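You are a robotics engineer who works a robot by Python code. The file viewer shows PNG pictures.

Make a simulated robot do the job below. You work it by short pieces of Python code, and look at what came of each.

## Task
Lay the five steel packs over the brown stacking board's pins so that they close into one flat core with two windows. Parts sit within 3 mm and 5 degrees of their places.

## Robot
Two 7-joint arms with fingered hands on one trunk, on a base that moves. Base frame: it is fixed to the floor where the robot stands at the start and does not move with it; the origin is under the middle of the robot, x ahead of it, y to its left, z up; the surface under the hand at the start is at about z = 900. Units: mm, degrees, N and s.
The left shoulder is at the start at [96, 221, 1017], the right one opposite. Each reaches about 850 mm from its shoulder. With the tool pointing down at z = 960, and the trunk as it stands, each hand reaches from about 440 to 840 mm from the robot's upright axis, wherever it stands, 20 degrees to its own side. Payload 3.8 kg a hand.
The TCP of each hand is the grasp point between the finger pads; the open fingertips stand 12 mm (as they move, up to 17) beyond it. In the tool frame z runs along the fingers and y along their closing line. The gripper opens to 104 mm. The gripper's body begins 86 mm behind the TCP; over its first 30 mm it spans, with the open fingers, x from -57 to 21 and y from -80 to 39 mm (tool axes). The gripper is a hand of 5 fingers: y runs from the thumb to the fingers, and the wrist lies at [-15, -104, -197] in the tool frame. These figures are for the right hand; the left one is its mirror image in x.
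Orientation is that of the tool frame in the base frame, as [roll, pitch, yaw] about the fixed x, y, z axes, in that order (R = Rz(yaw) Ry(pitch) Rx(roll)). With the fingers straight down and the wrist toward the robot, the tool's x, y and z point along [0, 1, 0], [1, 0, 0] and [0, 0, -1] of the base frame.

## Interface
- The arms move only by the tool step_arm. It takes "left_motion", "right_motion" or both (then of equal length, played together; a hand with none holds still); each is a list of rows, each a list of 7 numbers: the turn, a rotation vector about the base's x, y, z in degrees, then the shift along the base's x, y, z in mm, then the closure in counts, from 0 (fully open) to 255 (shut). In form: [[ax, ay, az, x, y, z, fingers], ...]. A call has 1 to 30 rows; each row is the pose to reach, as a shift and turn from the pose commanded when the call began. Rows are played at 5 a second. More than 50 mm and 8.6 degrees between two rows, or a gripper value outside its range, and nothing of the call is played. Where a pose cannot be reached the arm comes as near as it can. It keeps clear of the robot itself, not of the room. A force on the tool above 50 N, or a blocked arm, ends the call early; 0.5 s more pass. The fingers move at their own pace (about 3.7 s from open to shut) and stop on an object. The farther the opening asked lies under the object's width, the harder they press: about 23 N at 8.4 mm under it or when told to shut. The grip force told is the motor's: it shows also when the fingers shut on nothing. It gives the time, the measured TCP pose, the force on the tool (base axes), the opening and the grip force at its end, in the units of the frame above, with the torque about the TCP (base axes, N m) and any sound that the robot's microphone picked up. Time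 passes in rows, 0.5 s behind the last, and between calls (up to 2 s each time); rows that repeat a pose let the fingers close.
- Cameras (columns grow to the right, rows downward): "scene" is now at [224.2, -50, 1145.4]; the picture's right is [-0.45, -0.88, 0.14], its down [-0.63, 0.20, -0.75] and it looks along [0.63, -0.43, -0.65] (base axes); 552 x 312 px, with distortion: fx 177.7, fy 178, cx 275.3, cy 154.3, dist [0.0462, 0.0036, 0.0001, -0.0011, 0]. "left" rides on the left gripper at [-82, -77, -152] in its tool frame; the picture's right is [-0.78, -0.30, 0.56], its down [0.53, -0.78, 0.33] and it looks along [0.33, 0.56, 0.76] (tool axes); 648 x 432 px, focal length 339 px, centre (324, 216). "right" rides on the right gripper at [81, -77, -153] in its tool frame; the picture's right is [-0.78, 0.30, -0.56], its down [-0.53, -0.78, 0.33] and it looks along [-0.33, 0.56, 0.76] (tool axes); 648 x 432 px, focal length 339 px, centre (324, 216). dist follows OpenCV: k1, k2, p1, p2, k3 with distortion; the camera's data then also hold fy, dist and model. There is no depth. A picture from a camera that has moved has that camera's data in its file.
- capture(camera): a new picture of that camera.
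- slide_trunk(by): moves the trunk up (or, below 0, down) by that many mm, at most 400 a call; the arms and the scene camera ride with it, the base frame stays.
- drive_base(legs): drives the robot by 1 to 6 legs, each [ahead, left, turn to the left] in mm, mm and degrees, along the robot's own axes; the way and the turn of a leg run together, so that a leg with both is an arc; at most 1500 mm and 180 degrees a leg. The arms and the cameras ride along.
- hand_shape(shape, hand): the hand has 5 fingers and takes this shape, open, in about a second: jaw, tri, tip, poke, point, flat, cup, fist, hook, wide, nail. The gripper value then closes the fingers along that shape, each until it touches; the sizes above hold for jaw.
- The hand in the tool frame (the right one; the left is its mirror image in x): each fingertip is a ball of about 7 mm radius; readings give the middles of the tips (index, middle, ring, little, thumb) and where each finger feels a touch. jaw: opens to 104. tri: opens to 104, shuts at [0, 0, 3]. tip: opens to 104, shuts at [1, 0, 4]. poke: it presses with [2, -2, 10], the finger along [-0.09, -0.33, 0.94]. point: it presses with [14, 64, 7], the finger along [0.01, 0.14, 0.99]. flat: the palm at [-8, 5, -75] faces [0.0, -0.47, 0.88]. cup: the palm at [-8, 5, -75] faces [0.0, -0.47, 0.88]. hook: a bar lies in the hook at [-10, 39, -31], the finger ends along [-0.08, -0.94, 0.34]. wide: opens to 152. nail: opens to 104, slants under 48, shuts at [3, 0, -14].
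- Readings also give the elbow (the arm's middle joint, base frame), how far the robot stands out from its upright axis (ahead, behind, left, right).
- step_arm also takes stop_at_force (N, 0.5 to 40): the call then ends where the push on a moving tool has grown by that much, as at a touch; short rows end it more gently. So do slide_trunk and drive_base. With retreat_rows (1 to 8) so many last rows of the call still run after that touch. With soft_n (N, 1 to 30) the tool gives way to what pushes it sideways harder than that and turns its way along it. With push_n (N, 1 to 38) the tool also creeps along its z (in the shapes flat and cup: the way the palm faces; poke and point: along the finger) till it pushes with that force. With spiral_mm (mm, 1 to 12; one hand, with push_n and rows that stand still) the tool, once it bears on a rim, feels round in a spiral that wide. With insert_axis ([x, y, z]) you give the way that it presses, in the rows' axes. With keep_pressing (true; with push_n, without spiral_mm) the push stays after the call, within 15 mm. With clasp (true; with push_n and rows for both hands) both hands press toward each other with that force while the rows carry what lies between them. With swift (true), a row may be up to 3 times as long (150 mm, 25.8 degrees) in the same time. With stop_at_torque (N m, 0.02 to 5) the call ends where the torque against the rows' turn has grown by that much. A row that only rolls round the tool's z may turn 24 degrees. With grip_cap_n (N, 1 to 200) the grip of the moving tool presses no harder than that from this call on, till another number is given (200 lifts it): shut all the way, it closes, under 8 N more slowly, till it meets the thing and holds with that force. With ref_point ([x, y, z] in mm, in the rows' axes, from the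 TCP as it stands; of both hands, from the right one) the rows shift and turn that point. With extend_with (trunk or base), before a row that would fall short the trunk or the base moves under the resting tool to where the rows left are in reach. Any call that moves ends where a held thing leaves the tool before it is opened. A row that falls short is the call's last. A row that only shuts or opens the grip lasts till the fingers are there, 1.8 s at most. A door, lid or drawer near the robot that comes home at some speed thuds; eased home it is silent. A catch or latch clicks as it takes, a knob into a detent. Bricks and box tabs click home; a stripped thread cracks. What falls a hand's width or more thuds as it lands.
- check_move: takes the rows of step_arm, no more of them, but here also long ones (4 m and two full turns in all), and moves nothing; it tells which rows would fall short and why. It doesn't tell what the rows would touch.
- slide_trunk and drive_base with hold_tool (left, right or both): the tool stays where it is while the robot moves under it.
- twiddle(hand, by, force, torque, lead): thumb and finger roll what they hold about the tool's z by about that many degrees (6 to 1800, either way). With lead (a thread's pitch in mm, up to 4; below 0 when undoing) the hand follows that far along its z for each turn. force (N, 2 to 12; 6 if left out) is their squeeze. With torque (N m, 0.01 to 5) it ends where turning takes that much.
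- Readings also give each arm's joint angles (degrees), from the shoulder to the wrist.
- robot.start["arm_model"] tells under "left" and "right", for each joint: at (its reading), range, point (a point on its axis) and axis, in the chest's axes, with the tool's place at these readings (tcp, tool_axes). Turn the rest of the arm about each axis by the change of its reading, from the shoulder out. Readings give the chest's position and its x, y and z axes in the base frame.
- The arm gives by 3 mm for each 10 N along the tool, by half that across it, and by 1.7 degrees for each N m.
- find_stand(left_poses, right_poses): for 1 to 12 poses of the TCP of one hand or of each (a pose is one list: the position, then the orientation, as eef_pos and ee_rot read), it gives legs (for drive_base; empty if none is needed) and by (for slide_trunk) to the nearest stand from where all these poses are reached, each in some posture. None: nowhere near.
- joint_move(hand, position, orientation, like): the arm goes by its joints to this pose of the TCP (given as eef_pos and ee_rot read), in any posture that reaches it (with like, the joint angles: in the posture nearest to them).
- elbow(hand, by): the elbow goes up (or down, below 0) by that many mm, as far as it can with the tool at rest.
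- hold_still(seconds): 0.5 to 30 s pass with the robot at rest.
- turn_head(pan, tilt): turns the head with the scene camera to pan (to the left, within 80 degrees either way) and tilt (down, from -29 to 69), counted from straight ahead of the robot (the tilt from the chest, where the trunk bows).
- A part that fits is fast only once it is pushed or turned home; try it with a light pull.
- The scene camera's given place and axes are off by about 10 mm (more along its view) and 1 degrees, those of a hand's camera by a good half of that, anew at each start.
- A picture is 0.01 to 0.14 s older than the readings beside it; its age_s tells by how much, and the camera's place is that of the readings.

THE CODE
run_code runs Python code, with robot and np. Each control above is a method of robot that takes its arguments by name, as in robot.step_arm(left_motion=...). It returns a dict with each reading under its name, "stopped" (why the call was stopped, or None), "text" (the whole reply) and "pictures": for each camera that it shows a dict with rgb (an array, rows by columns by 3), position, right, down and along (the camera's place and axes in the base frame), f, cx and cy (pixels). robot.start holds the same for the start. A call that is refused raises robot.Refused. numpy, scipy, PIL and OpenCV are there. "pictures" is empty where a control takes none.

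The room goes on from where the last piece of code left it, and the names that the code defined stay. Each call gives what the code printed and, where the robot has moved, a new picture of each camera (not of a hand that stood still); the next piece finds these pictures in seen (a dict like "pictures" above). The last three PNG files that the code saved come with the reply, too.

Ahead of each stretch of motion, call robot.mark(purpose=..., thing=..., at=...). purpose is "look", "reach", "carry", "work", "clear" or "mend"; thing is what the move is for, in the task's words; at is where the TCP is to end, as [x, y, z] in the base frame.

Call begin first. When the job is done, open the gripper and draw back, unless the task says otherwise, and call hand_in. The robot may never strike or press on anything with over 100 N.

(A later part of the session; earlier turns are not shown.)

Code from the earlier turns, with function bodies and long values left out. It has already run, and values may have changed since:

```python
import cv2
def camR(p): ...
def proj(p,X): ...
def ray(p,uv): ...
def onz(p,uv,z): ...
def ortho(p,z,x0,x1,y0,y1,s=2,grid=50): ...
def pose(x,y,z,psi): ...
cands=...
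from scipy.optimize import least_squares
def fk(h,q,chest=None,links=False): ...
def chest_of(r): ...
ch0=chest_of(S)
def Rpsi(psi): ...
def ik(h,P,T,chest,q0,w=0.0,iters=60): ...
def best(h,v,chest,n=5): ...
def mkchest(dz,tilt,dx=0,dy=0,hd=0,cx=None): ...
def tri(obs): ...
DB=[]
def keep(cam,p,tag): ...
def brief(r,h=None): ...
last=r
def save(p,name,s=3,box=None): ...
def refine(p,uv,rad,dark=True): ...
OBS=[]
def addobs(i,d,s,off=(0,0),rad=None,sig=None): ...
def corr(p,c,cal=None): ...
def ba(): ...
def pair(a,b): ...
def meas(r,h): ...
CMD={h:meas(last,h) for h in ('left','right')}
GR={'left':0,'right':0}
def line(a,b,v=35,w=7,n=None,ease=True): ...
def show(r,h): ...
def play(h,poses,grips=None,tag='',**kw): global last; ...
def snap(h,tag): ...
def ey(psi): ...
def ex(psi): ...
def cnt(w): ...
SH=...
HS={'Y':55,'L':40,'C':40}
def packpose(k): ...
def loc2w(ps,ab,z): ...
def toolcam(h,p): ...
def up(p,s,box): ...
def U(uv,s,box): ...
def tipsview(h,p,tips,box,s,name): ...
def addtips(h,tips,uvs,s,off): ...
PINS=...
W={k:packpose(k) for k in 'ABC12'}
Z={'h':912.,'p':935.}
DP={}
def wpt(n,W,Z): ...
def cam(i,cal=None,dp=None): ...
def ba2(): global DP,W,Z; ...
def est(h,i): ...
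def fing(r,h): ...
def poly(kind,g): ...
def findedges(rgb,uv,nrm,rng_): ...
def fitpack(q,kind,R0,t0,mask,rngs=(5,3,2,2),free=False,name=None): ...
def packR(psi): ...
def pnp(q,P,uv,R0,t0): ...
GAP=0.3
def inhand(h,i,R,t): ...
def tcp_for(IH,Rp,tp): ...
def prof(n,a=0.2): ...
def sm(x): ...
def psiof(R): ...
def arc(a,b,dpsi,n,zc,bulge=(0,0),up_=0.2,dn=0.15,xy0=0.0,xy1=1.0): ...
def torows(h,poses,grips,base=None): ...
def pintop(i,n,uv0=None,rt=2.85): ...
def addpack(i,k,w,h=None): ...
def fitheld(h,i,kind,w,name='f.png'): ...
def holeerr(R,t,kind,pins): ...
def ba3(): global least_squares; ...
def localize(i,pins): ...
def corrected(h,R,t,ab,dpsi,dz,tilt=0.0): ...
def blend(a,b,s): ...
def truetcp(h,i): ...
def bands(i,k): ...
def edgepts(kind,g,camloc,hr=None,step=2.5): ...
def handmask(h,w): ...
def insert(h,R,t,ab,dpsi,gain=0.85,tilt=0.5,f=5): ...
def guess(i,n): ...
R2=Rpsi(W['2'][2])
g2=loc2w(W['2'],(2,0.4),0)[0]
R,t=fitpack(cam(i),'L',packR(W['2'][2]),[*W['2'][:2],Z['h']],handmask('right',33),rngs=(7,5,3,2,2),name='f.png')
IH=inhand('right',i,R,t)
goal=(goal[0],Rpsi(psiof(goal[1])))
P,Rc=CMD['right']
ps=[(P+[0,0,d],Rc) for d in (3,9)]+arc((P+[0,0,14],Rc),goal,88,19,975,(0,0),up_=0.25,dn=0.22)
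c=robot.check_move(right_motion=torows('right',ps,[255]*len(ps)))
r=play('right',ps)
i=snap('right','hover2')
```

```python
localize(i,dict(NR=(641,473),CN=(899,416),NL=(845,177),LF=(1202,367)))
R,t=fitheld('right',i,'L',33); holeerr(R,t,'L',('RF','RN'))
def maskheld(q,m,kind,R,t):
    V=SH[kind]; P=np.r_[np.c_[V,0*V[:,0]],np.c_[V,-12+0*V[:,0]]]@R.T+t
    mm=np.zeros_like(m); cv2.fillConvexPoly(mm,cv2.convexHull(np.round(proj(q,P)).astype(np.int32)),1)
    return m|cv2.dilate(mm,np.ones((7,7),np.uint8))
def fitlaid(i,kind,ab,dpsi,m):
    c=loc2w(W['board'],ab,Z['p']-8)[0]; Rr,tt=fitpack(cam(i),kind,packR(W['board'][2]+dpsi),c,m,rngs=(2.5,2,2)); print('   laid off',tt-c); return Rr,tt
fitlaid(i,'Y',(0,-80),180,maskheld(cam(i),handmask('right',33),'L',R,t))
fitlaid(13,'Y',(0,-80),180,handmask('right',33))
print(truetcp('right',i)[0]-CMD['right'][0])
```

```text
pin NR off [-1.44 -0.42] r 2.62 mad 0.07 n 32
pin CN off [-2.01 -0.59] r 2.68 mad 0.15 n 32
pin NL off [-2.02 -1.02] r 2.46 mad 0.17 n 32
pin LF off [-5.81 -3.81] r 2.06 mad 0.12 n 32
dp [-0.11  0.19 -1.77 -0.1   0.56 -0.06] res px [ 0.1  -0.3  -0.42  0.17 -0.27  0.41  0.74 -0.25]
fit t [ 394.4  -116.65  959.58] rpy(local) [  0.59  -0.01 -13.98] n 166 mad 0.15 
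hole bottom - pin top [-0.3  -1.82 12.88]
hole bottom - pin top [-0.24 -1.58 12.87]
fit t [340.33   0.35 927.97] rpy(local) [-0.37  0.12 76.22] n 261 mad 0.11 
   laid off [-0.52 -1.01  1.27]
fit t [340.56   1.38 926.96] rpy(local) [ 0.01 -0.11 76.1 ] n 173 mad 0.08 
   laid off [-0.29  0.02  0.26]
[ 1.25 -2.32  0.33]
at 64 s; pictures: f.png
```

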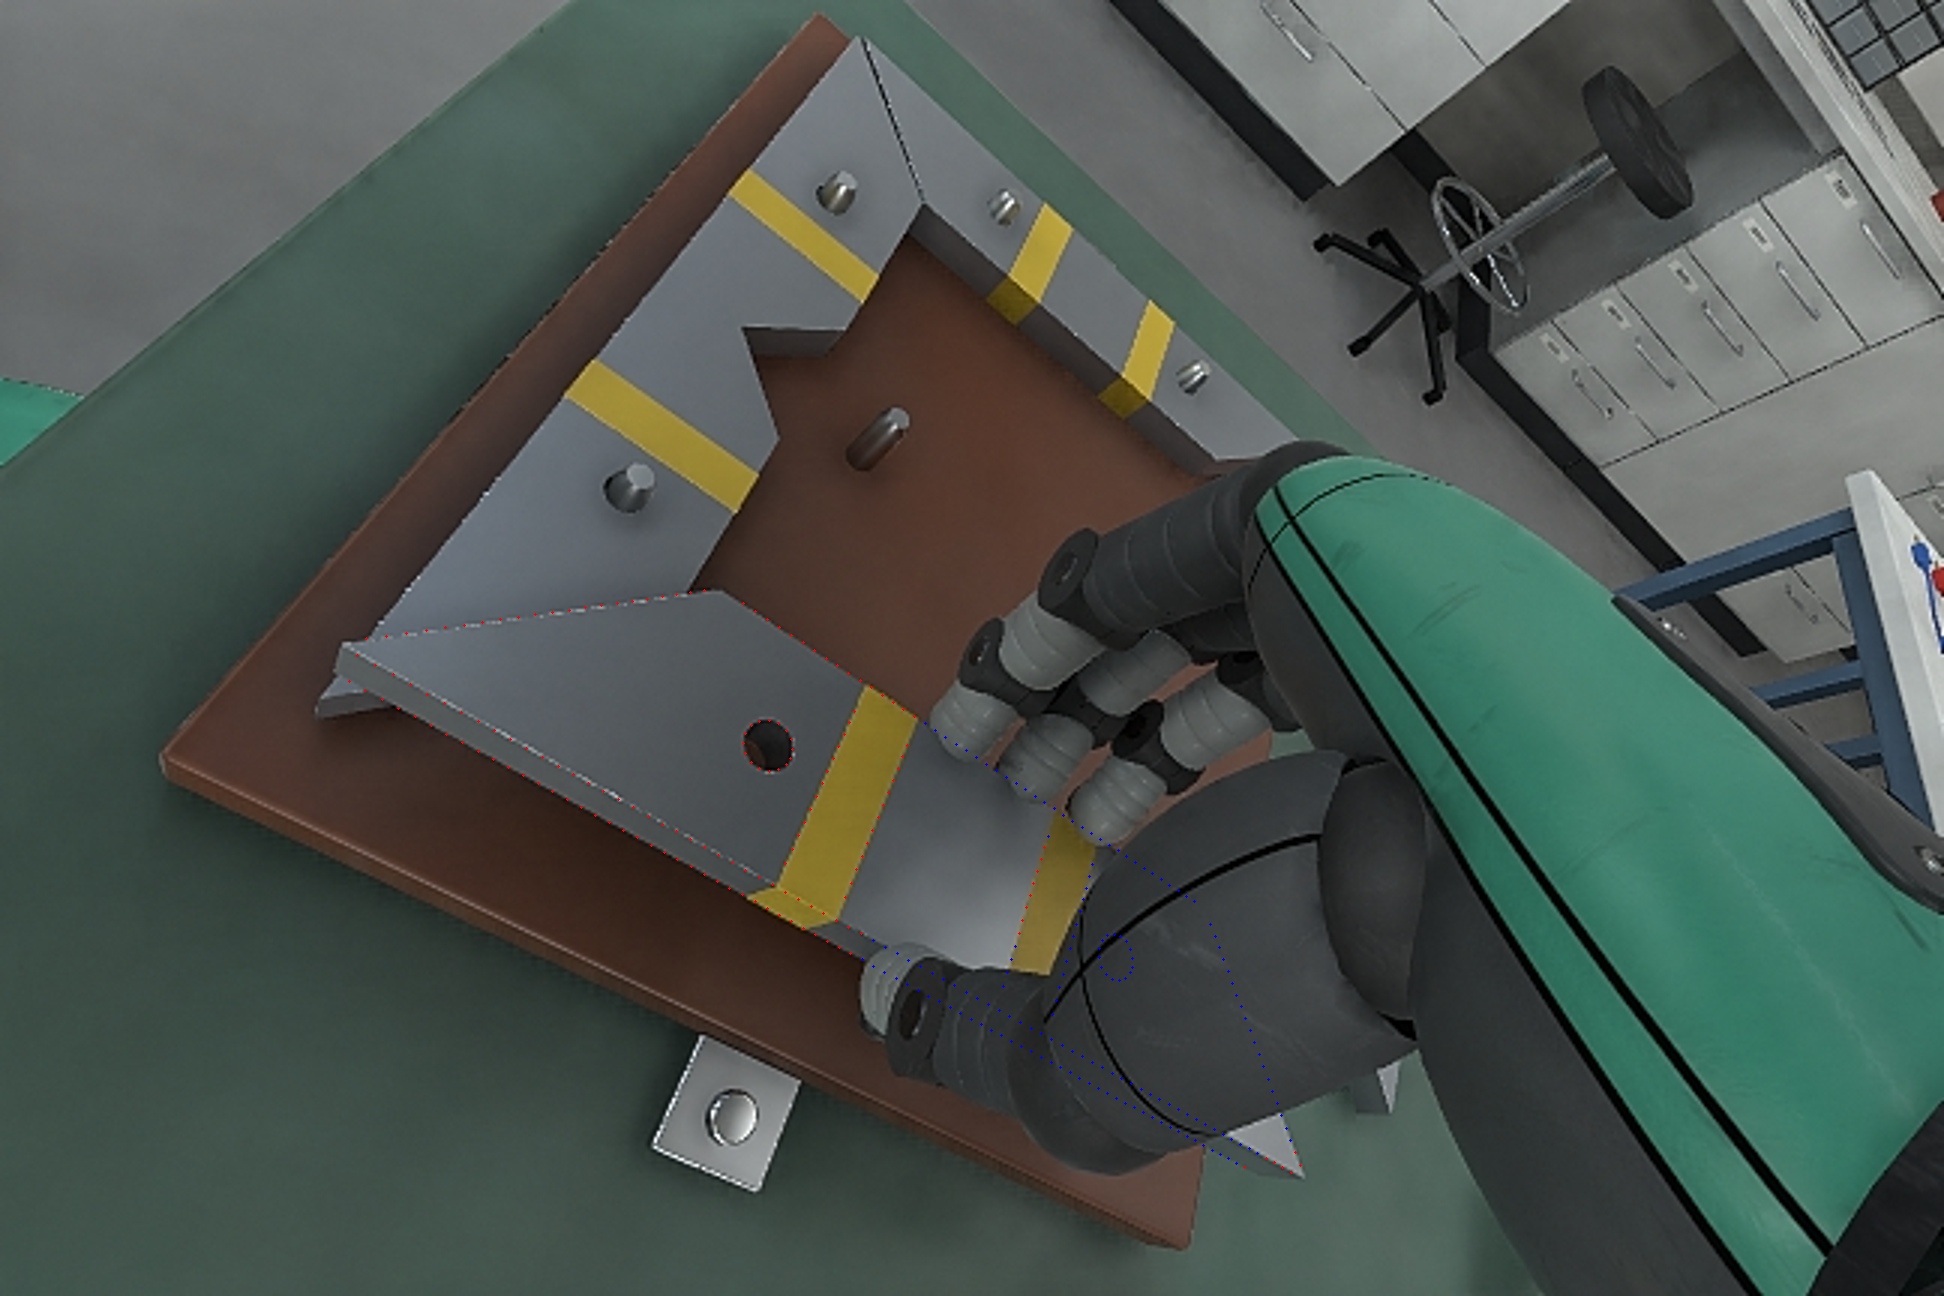

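```python
def packedges(q,kind,R,t,mask,rg,toponly=True):
    P,T=edgepts(kind,GAP,R.T@(q['position']-t))
    k=(P[:,2]>-1)&(np.hypot(np.abs(P[:,0])-HS[kind],P[:,1])>5); P,T=P[k]@R.T+t,T[k]@R.T
    uv=proj(q,P); d=proj(q,P+.1*T)-uv; d/=np.linalg.norm(d,axis=1,keepdims=True); nrm=np.c_[d[:,1],-d[:,0]]
    H,Wd=mask.shape; ok=(uv[:,0]>4)&(uv[:,0]<Wd-5)&(uv[:,1]>4)&(uv[:,1]<H-5)&((P-q['position'])@q['along']>10)
    ok&=mask[np.clip(uv[:,1],0,H-1).astype(int),np.clip(uv[:,0],0,Wd-1).astype(int)]==0
    off,good=findedges(q['rgb'],uv,nrm,rg); ok&=good
    return P[ok],(uv+off[:,None]*nrm)[ok],nrm[ok]
def flatfit(i,kind,ab,dpsi,mask,zfree=False):
    q=cam(i); c=loc2w(W['board'],ab,Z['p']-8)[0]; x=np.zeros(4)
    for rg in (2.5,2):
        R0=packR(W['board'][2]+dpsi+x[3]); t0=c+x[:3]; P,tg,nrm=packedges(q,kind,R0,t0,mask,rg); L=(P-t0)@R0
        s=least_squares(lambda x:np.r_[((proj(q,L@packR(W['board'][2]+dpsi+x[3]).T+c+x[:3]*[1,1,zfree])-tg)*nrm).sum(1),x[2]*(0 if zfree else 1)],x,loss='cauchy',f_scale=.4); x=s.x
    print('flat',kind,ab,x,len(P),'mad %.2f'%np.median(np.abs(s.fun))); return (kind,packR(W['board'][2]+dpsi+x[3]),c+x[:3])
LAID={}
LAID['B']=flatfit(13,'Y',(0,-80),180,handmask('right',33))
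localize(20,dict(FL=None,NL=(366,897),LF=(1027,952)))
flatfit(20,'Y',(0,-80),180,handmask('right',50))
LAID['1']=flatfit(20,'L',(100,0),-90,handmask('right',50))
def localize2(i,pins,mask,rngs=(6,4,2,2)):
    x=DP.get(i,np.zeros(6)); obs=[]
    for k,rg in enumerate(rngs):
        DP[i]=x; q=cam(i); E=[packedges(q,*v,mask,rg) for v in LAID.values()]
        P,tg,nrm=[np.concatenate([e[j] for e in E]) for j in range(3)]
        if k==len(rngs)-1: obs=[(n,pintop(i,n,guess(i,n))) for n in pins]
        w=np.ones(len(P))
        for it in range(4):
            def res(x):
                q=cam(i,None,{i:x})
                return np.r_[((proj(q,P)-tg)*nrm).sum(1)*w/1.0,np.ravel([(proj(q,wpt('p'+n,W,Z))-uv)/.2 for n,uv in obs]),x/[.8,.8,.8,.1,.1,.1]]
            s=least_squares(res,x); x=s.x; e=s.fun[:len(P)]/w; w=1/np.sqrt(1+(e/(0.4 if rg<=2 else 1))**2)
    DP[i]=x; print('dp',x,'n',len(P),'mad %.2f'%np.median(np.abs(e)),'pins',s.fun[len(P):-6]*.2)
OBS[:]=[o for o in OBS if o[0]!=23]
localize2(23,('NR','CN'),maskheld(cam(23),handmask('right',33),'L',R,t),(3,2,2))
R,t=fitheld('right',23,'L',33,None); holeerr(R,t,'L',('RF','RN')); print(truetcp('right',23)[0]-CMD['right'][0])
```

```text
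flat Y (0, -80) [-0.38  0.09  0.   -0.05] 128 mad 0.08
pin FL off [ 0.93 -0.11] r 2.68 mad 0.05 n 32
pin NL off [ 0.19 -0.15] r 2.64 mad 0.06 n 32
pin LF off [0.66 0.16] r 2.61 mad 0.08 n 32
dp [-0.38  0.06  0.59 -0.02 -0.01  0.08] res px [-0.03 -0.05 -0.   -0.04  0.03  0.11]
flat Y (0, -80) [-0.35  0.11  0.    0.09] 121 mad 0.14
flat L (100, 0) [ 0.04 -0.01  0.   -0.57] 149 mad 0.07
pin NR off [-0.    0.07] r 2.63 mad 0.07 n 32
pin CN off [-0.12  0.05] r 2.70 mad 0.15 n 32
dp [ 1.04  0.24 -0.43 -0.06  0.14  0.14] n 406 mad 0.10 pins [-0.03  0.03  0.1   0.08]
fit t [ 394.73 -115.97  958.39] rpy(local) [  0.46   0.44 -13.97] n 166 mad 0.15 
hole bottom - pin top [-0.06 -1.13 11.38]
hole bottom - pin top [-0.  -0.9 12. ]
[ 1.58 -1.64 -0.88]
at 64 s; pictures: none, as the robot has not moved
```

```python
IH=inhand('right',23,R,t)
g=blend(CMD['right'],corrected('right',R,t,(-100,0),90,0,tilt=0.6),0.8); g=(g[0]-[0,0,9],g[1])
r=play('right',line(CMD['right'],g,n=4))
def measure(h,tag,kind,w,pins,tp):
    i=snap(h,tag); P,Rc=est(h,i)
    localize2(i,pins,maskheld(cam(i),handmask(h,w),kind,Rc@IH[0],P+Rc@IH[1]))
    R,t=fitheld(h,i,kind,w); holeerr(R,t,kind,tp); print('tcp err',truetcp(h,i)[0]-CMD[h][0]); return i,R,t
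i,R,t=measure('right','near2','L',33,('NR','CN'),('RF','RN'))
```

```text
correction [0.03 1.02 0.  ] [-0.33 -0.19  0.17]
right t 65.2 pos [ 394.1 -110.2  953.2] rot [179.9, 0.4, 166.9] F [0.4, -0.4, -6.3] M [0.02, -0.01, 0.0] w 29.1 gf 22.5 stopped None
DB 24 right near2
pin NR off [-0.03  0.15] r 2.65 mad 0.09 n 32
pin CN off [-0.12  0.16] r 2.65 mad 0.09 n 32
dp [ 0.81  0.54 -0.19 -0.07  0.13  0.06] n 411 mad 0.11 pins [-0.01  0.09  0.08  0.15]
fit t [ 395.11 -114.47  949.28] rpy(local) [  0.66  -0.01 -13.51] n 166 mad 0.15 
hole bottom - pin top [0.49 0.69 2.59]
hole bottom - pin top [0.4  0.31 2.57]
tcp err [ 1.91 -1.02 -0.9 ]
at 65 s; pictures: scene, right, f.png
```

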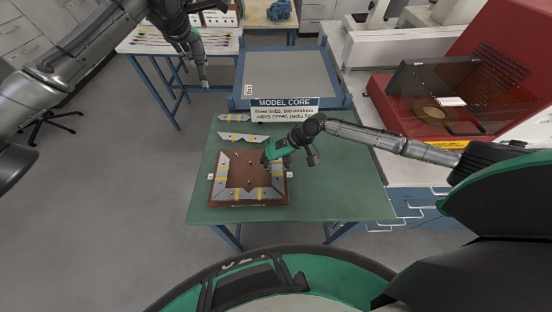

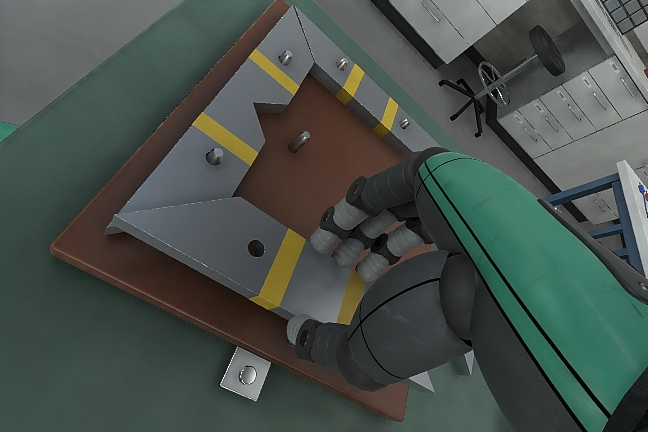

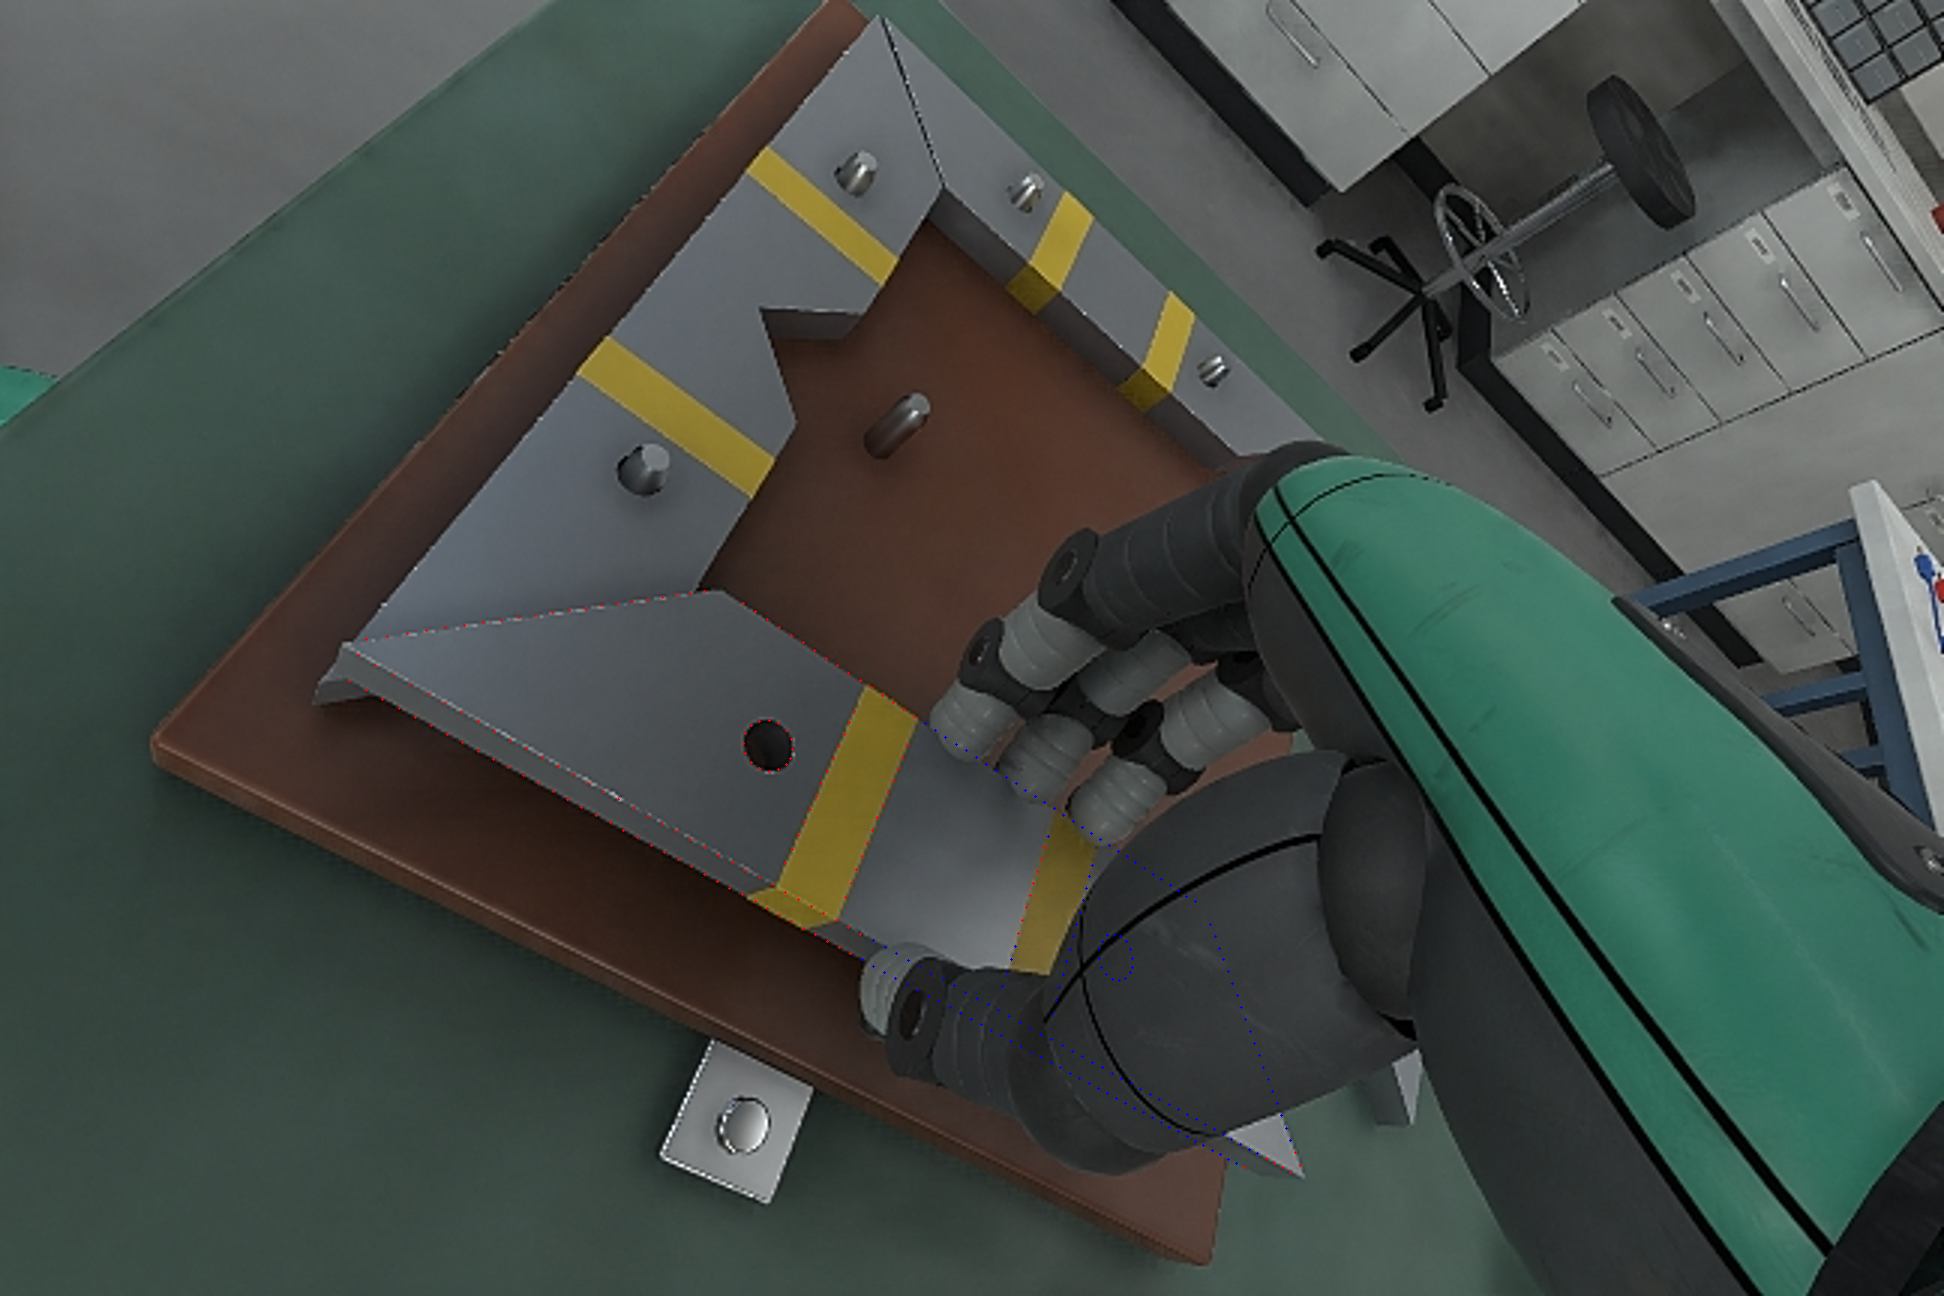

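```python
r=insert('right',R,t,(-100,0),90,gain=0.7,tilt=0.3)
i,R,t=measure('right','in2','L',33,('NR','CN'),('RF','RN'))
```

```text
correction [-0.45 -0.5   0.  ] [-0.19  0.05 -0.28]
right t 68.4 pos [ 392.6 -112.9  930.9] rot [-179.5, 0.4, 166.4] F [1.6, -1.8, -2.2] M [0.02, -0.04, -0.02] w 28.8 gf 23.4 stopped None
['right_fingertips: [[7.5, 22.0, 4.4], [-10.7, 22.5, 3.4], [-27.6, 21.6, 1.0], [-42.7, 17.4, -12.0], [-0.3, -27.6, 2.8]]', 'right_touch: [[7.2, 18.0, 3.2], [-11.3, 17.1, 3.3], [-26.8, 17.5, 1.7], -, [0.4, -23.4, 2.4]]']
expected seat z 929.5017159367106 15
DB 25 right in2
pin NR off [-0.    0.19] r 2.62 mad 0.12 n 32
pin CN off [-0.04  0.15] r 2.60 mad 0.08 n 32
dp [ 0.21 -0.84  0.68 -0.07  0.02  0.08] n 403 mad 0.14 pins [-0.02  0.11  0.02  0.1 ]
fit t [ 393.69 -114.97  927.88] rpy(local) [  0.43   0.65 -13.69] n 164 mad 0.19 
hole bottom - pin top [ -1.11   0.06 -19.27]
hole bottom - pin top [ -1.14  -0.09 -18.37]
tcp err [ 1.32 -0.62  0.87]
at 68 s; pictures: scene, right, f.png
```

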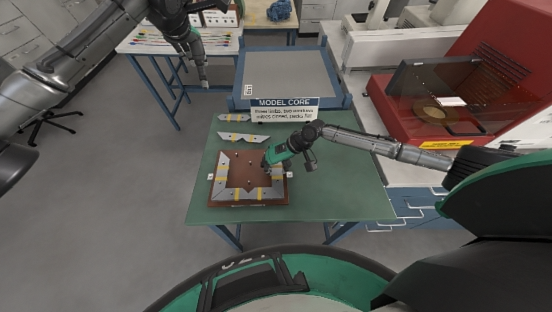

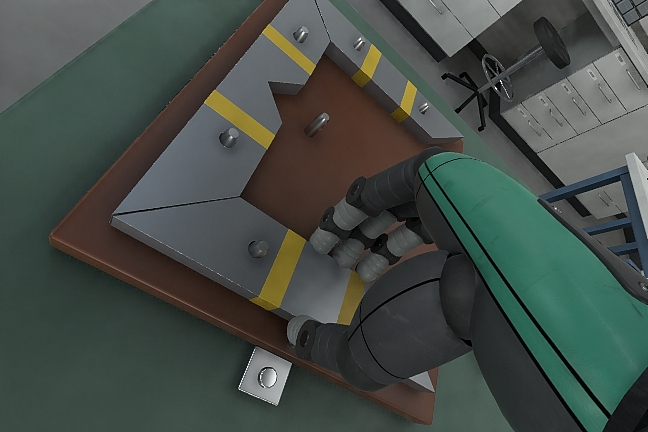

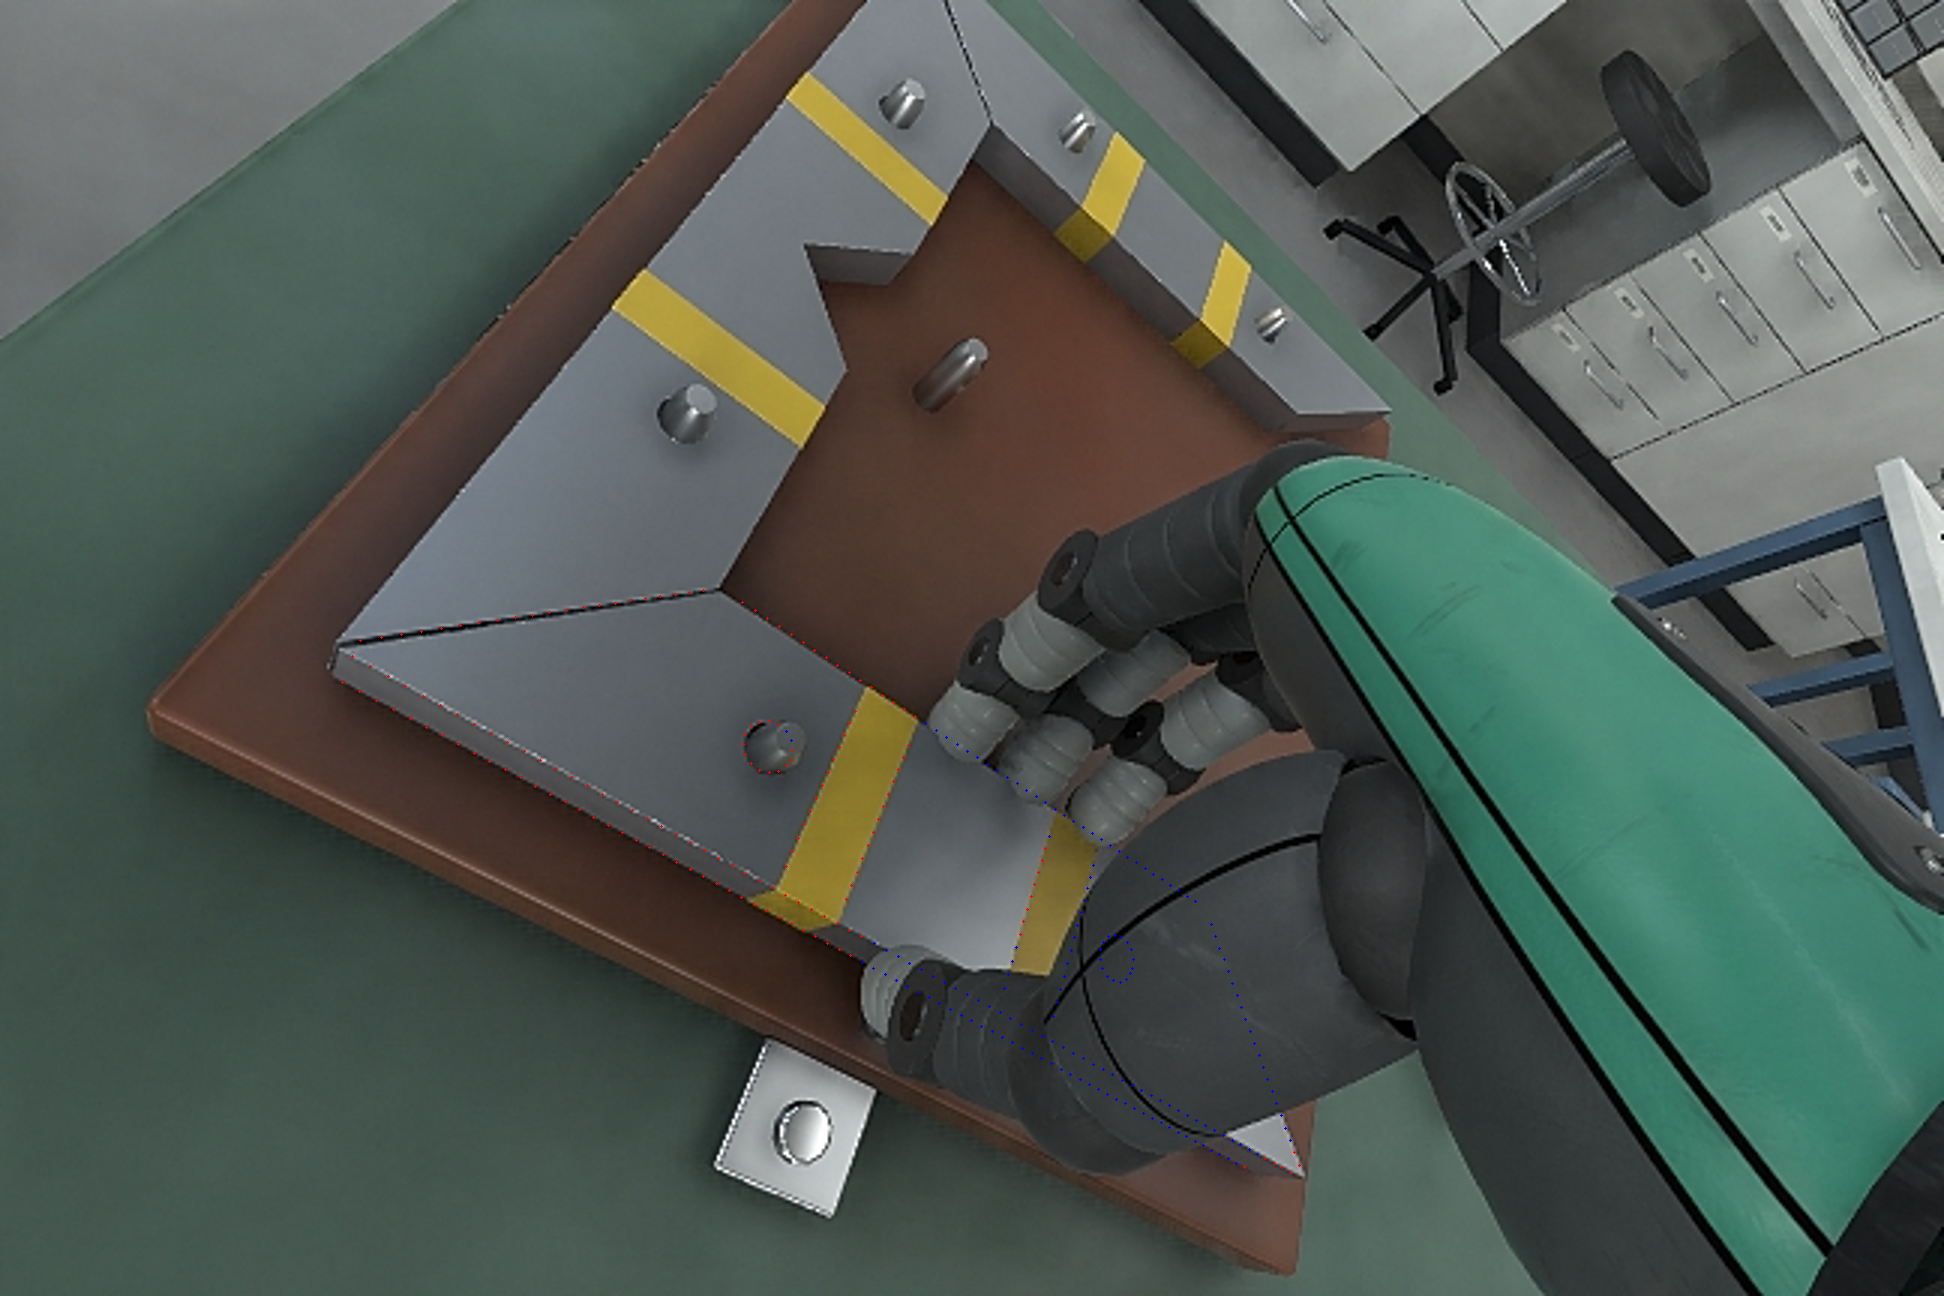

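```python
gA=loc2w(W['A'],(0,8.5),0)[0]; tA=loc2w(W['board'],(0,88.5),0)[0]; gC=loc2w(W['C'],(0,0),0)[0]; tC=loc2w(W['board'],(0,0),0)[0]
cands.update({'A pick':pose(gA[0],gA[1],912,W['A'][2]),'A place':pose(tA[0],tA[1],927,-13.8),'C pick':pose(gC[0],gC[1],912,W['C'][2]),'C up':pose(gC[0],gC[1],980,W['C'][2]),'C place-':pose(tC[0],tC[1],927,-103.8),'C place+':pose(tC[0],tC[1],927,76.2)})
cands={k:[float(x) for x in v] for k,v in cands.items()}
for h,ns in (('left',['A pick','A place']),('left',['C pick']),('left',['C up']),('left',['C pick','C up','C place-']),('left',['A pick','A place','C pick','C up','C place-']),('right',['C pick','C up','C place+'])):
    print(h,ns,robot.find_stand(**{h+'_poses':[cands[n] for n in ns]})['text'].replace('\n',' | '))
CMD['left']=(np.array([595.,44,1209.3]),Rpsi(-0.1))
print(robot.check_move(left_motion=torows('left',[(gA+[0,0,975],Rpsi(-21)),(gA+[0,0,912],Rpsi(-21))],[140,140]))['text'])
print(robot.check_move(left_motion=torows('left',[(gC+[0,0,1075],Rpsi(-17)),(gC+[0,0,975],Rpsi(-17)),(gC+[0,0,912],Rpsi(-17))],[140]*3))['text'])
```

```text
left ['A pick', 'A place'] legs: [] | by: -300.0
left ['C pick'] legs: [[75.0, -75.0, 0.0], [0.0, 0.0, -15.0]] | by: -200.0
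left ['C up'] legs: [[75.0, -75.0, 0.0], [0.0, 0.0, -15.0]] | by: -200.0
left ['C pick', 'C up', 'C place-'] legs: [[75.0, -75.0, 0.0], [0.0, 0.0, -15.0]] | by: -200.0
left ['A pick', 'A place', 'C pick', 'C up', 'C place-'] legs: [[75.0, -75.0, 0.0], [0.0, 0.0, -15.0]] | by: -200.0
right ['C pick', 'C up', 'C place+'] legs: [[0.0, 0.0, 30.0]] | by: -400.0
every row is in reach
left fingertips at the last pose, as now bent (base frame): [[665.0, -48.0, 910.0], [672.0, -33.0, 909.0], [679.0, -17.0, 913.0], [681.0, -2.0, 932.0], [558.0, -1.0, 911.0]]
left hand would fall short: row 1, 2, 3 (row 1: the arm is stretched; short by 51.0 mm and 4.0 degrees; the last pose is in reach with the trunk moved by -250.0 mm; with extend_with the robot looks for a place from which the rows are in reach)
left fingertips at the last pose, as now bent (base frame): [[793.0, -23.0, 910.0], [799.0, -7.0, 909.0], [805.0, 9.0, 913.0], [806.0, 24.0, 932.0], [683.0, 17.0, 911.0]]
at 68 s; pictures: scene
```

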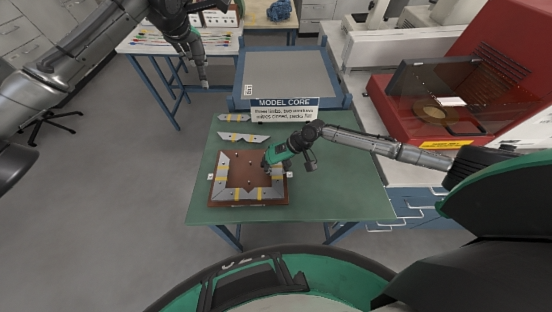

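```python
P,Rc=CMD['right']
robot.mark(purpose='clear',thing='steel pack (right outer limb)',at=[440,-310,1080])
r=play('right',[(P+[0,0,d],Rc) for d in (0,1,5,14,28,44)],[cnt(54)]*6); fing(r,'right')
i=snap('right','after2'); save(DB[i]['p'],'r1.png',3)
localize2(i,('NR','CN'),handmask('right',50))
flatfit(i,'L',(-100,0),90,handmask('right',50),True)
LAID['2']=flatfit(i,'L',(-100,0),90,handmask('right',50))
for c in (chest_of(last),ch0):
    print(best('right',pose(440,-310,1080,55),c))
```

```text
right t 71.1 pos [ 392.2 -111.9  971.2] rot [-179.4, 0.4, 166.5] F [-0.5, 0.5, -0.8] M [-0.03, 0.01, 0.02] w 53.8 gf 0.1 stopped None
['right_fingertips: [[6.6, 33.6, 3.4], [-11.2, 34.5, 4.1], [-26.6, 34.2, 0.8], [-42.5, 35.5, -11.5], [0.1, -34.9, 2.1]]']
DB 26 right after2
pin NR off [-0.02  0.  ] r 2.62 mad 0.07 n 32
pin CN off [-0.12 -0.05] r 2.63 mad 0.17 n 32
dp [ 1.42  0.15  0.82 -0.03  0.09  0.01] n 438 mad 0.14 pins [0.   0.01 0.11 0.01]
flat L (-100, 0) [-0.25  0.03  0.13  0.09] 145 mad 0.10
flat L (-100, 0) [-0.2   0.07  0.    0.09] 145 mad 0.08
(array([ 13.71,  61.51, -12.7 , 102.14,  86.81, -69.08, -40.89]), np.float64(41.85914878986566), array([  72.11, -473.67, 1244.57]))
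(array([ 14.39, 105.37,  37.71, 102.58, 133.08, -85.46, -26.45]), np.float64(29.543330963038997), array([ 124.27, -498.15, 1110.65]))
at 71 s; pictures: scene, right, r1.png
```

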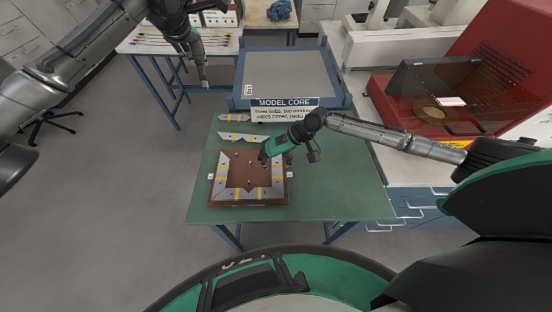

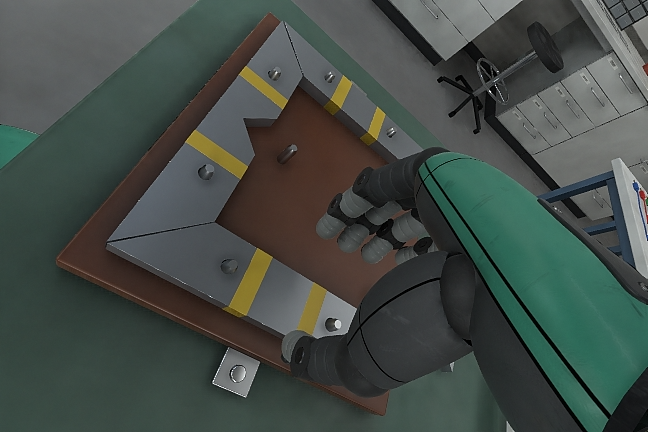

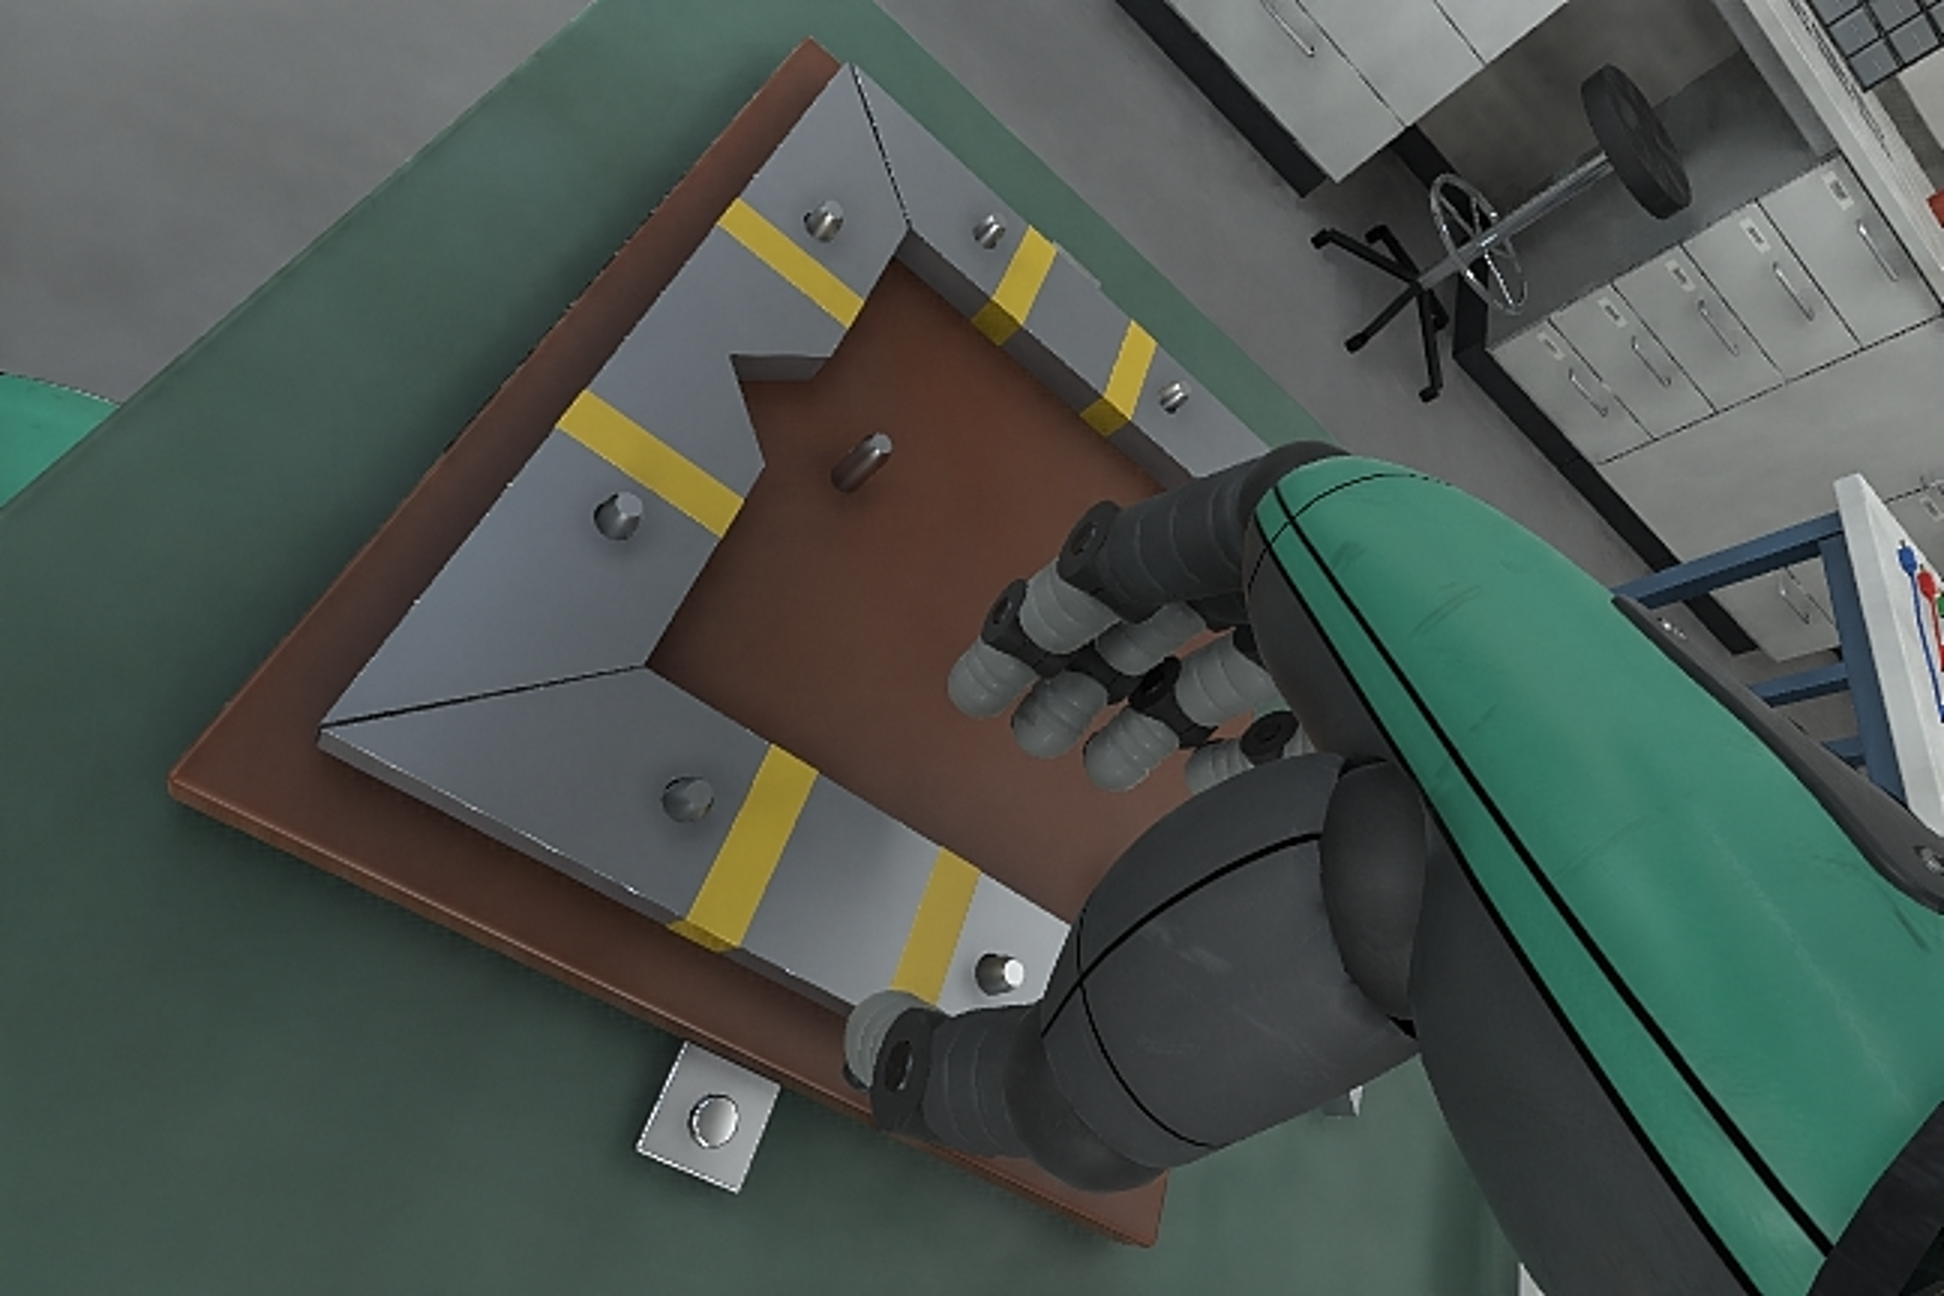

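```python
RA=Rpsi(W['A'][2]); n=13
pr=line(CMD['right'],(np.array([450.,-330,1070]),Rpsi(62)),n=n); pl=line(CMD['left'],(gA+[0,0,950],RA),n=n)
gl=np.minimum(cnt(48),np.arange(1,n+1)*14).tolist(); gr=np.linspace(GR['right'],0,n+1)[1:].round().tolist()
kw=dict(left_motion=torows('left',pl,gl),right_motion=torows('right',pr,gr))
c=robot.check_move(**kw); print(c['text']); assert c['text'].startswith('every row')
robot.mark(purpose='reach',thing='steel pack (far yoke)',at=[float(gA[0]),float(gA[1]),913])
r=robot.step_arm(**kw); last=r; CMD['right']=pr[-1]; CMD['left']=pl[-1]; GR.update(left=gl[-1],right=0); show(r,'left'); show(r,'right'); fing(r,'left'); print(r['left_joint angles'])
i=snap('left','overA'); j=snap('right','rest'); save(DB[i]['p'],'l.png'); print(est('left',i)[0],CMD['left'][0])
R,t=fitpack(cam(i),'Y',packR(W['A'][2]),[*W['A'][:2],Z['h']],handmask('left',48),rngs=(7,5,3,2,2),name='f.png'); print(W['A'])
```

```text
every row is in reach
left fingertips at the last pose, as now bent (base frame): [[665.0, -48.0, 948.0], [672.0, -33.0, 947.0], [679.0, -17.0, 951.0], [682.0, -2.0, 970.0], [558.0, -1.0, 949.0]]
right fingertips at the last pose, as now bent (base frame): [[460.0, -297.0, 1066.0], [475.0, -305.0, 1066.0], [489.0, -312.0, 1069.0], [504.0, -318.0, 1082.0], [433.0, -361.0, 1067.0]]
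left t 74.3 pos [614.  -20.8 949.8] rot [-179.8, 0.1, 68.9] F [0.0, 0.5, 0.0] M [-0.02, 0.05, -0.02] w 47.6 gf 0.1 stopped None
right t 74.3 pos [ 448.8 -330.3 1071.6] rot [179.8, 0.3, 152.0] F [0.2, -0.8, 0.8] M [-0.04, -0.02, 0.01] w 97.2 gf 0.0 stopped None
['left_fingertips: [[-6.3, 30.9, 4.1], [11.3, 31.1, 3.9], [27.0, 32.4, 0.1], [41.8, 33.9, -12.0], [-0.5, -32.3, 3.2]]']
[56.6, 4.3, -68.8, 46.6, 38.5, -45.0, 25.9]
DB 27 left overA
DB 28 right rest
[614.93 -20.92 949.88] [613.27 -22.24 950.  ]
fit t [606.01 -19.58 911.74] rpy(local) [   0.32    0.31 -111.23] n 168 mad 0.10 
[605.35 -19.16 -21.25]
at 75 s; pictures: scene, right, left, l.png, f.png
```

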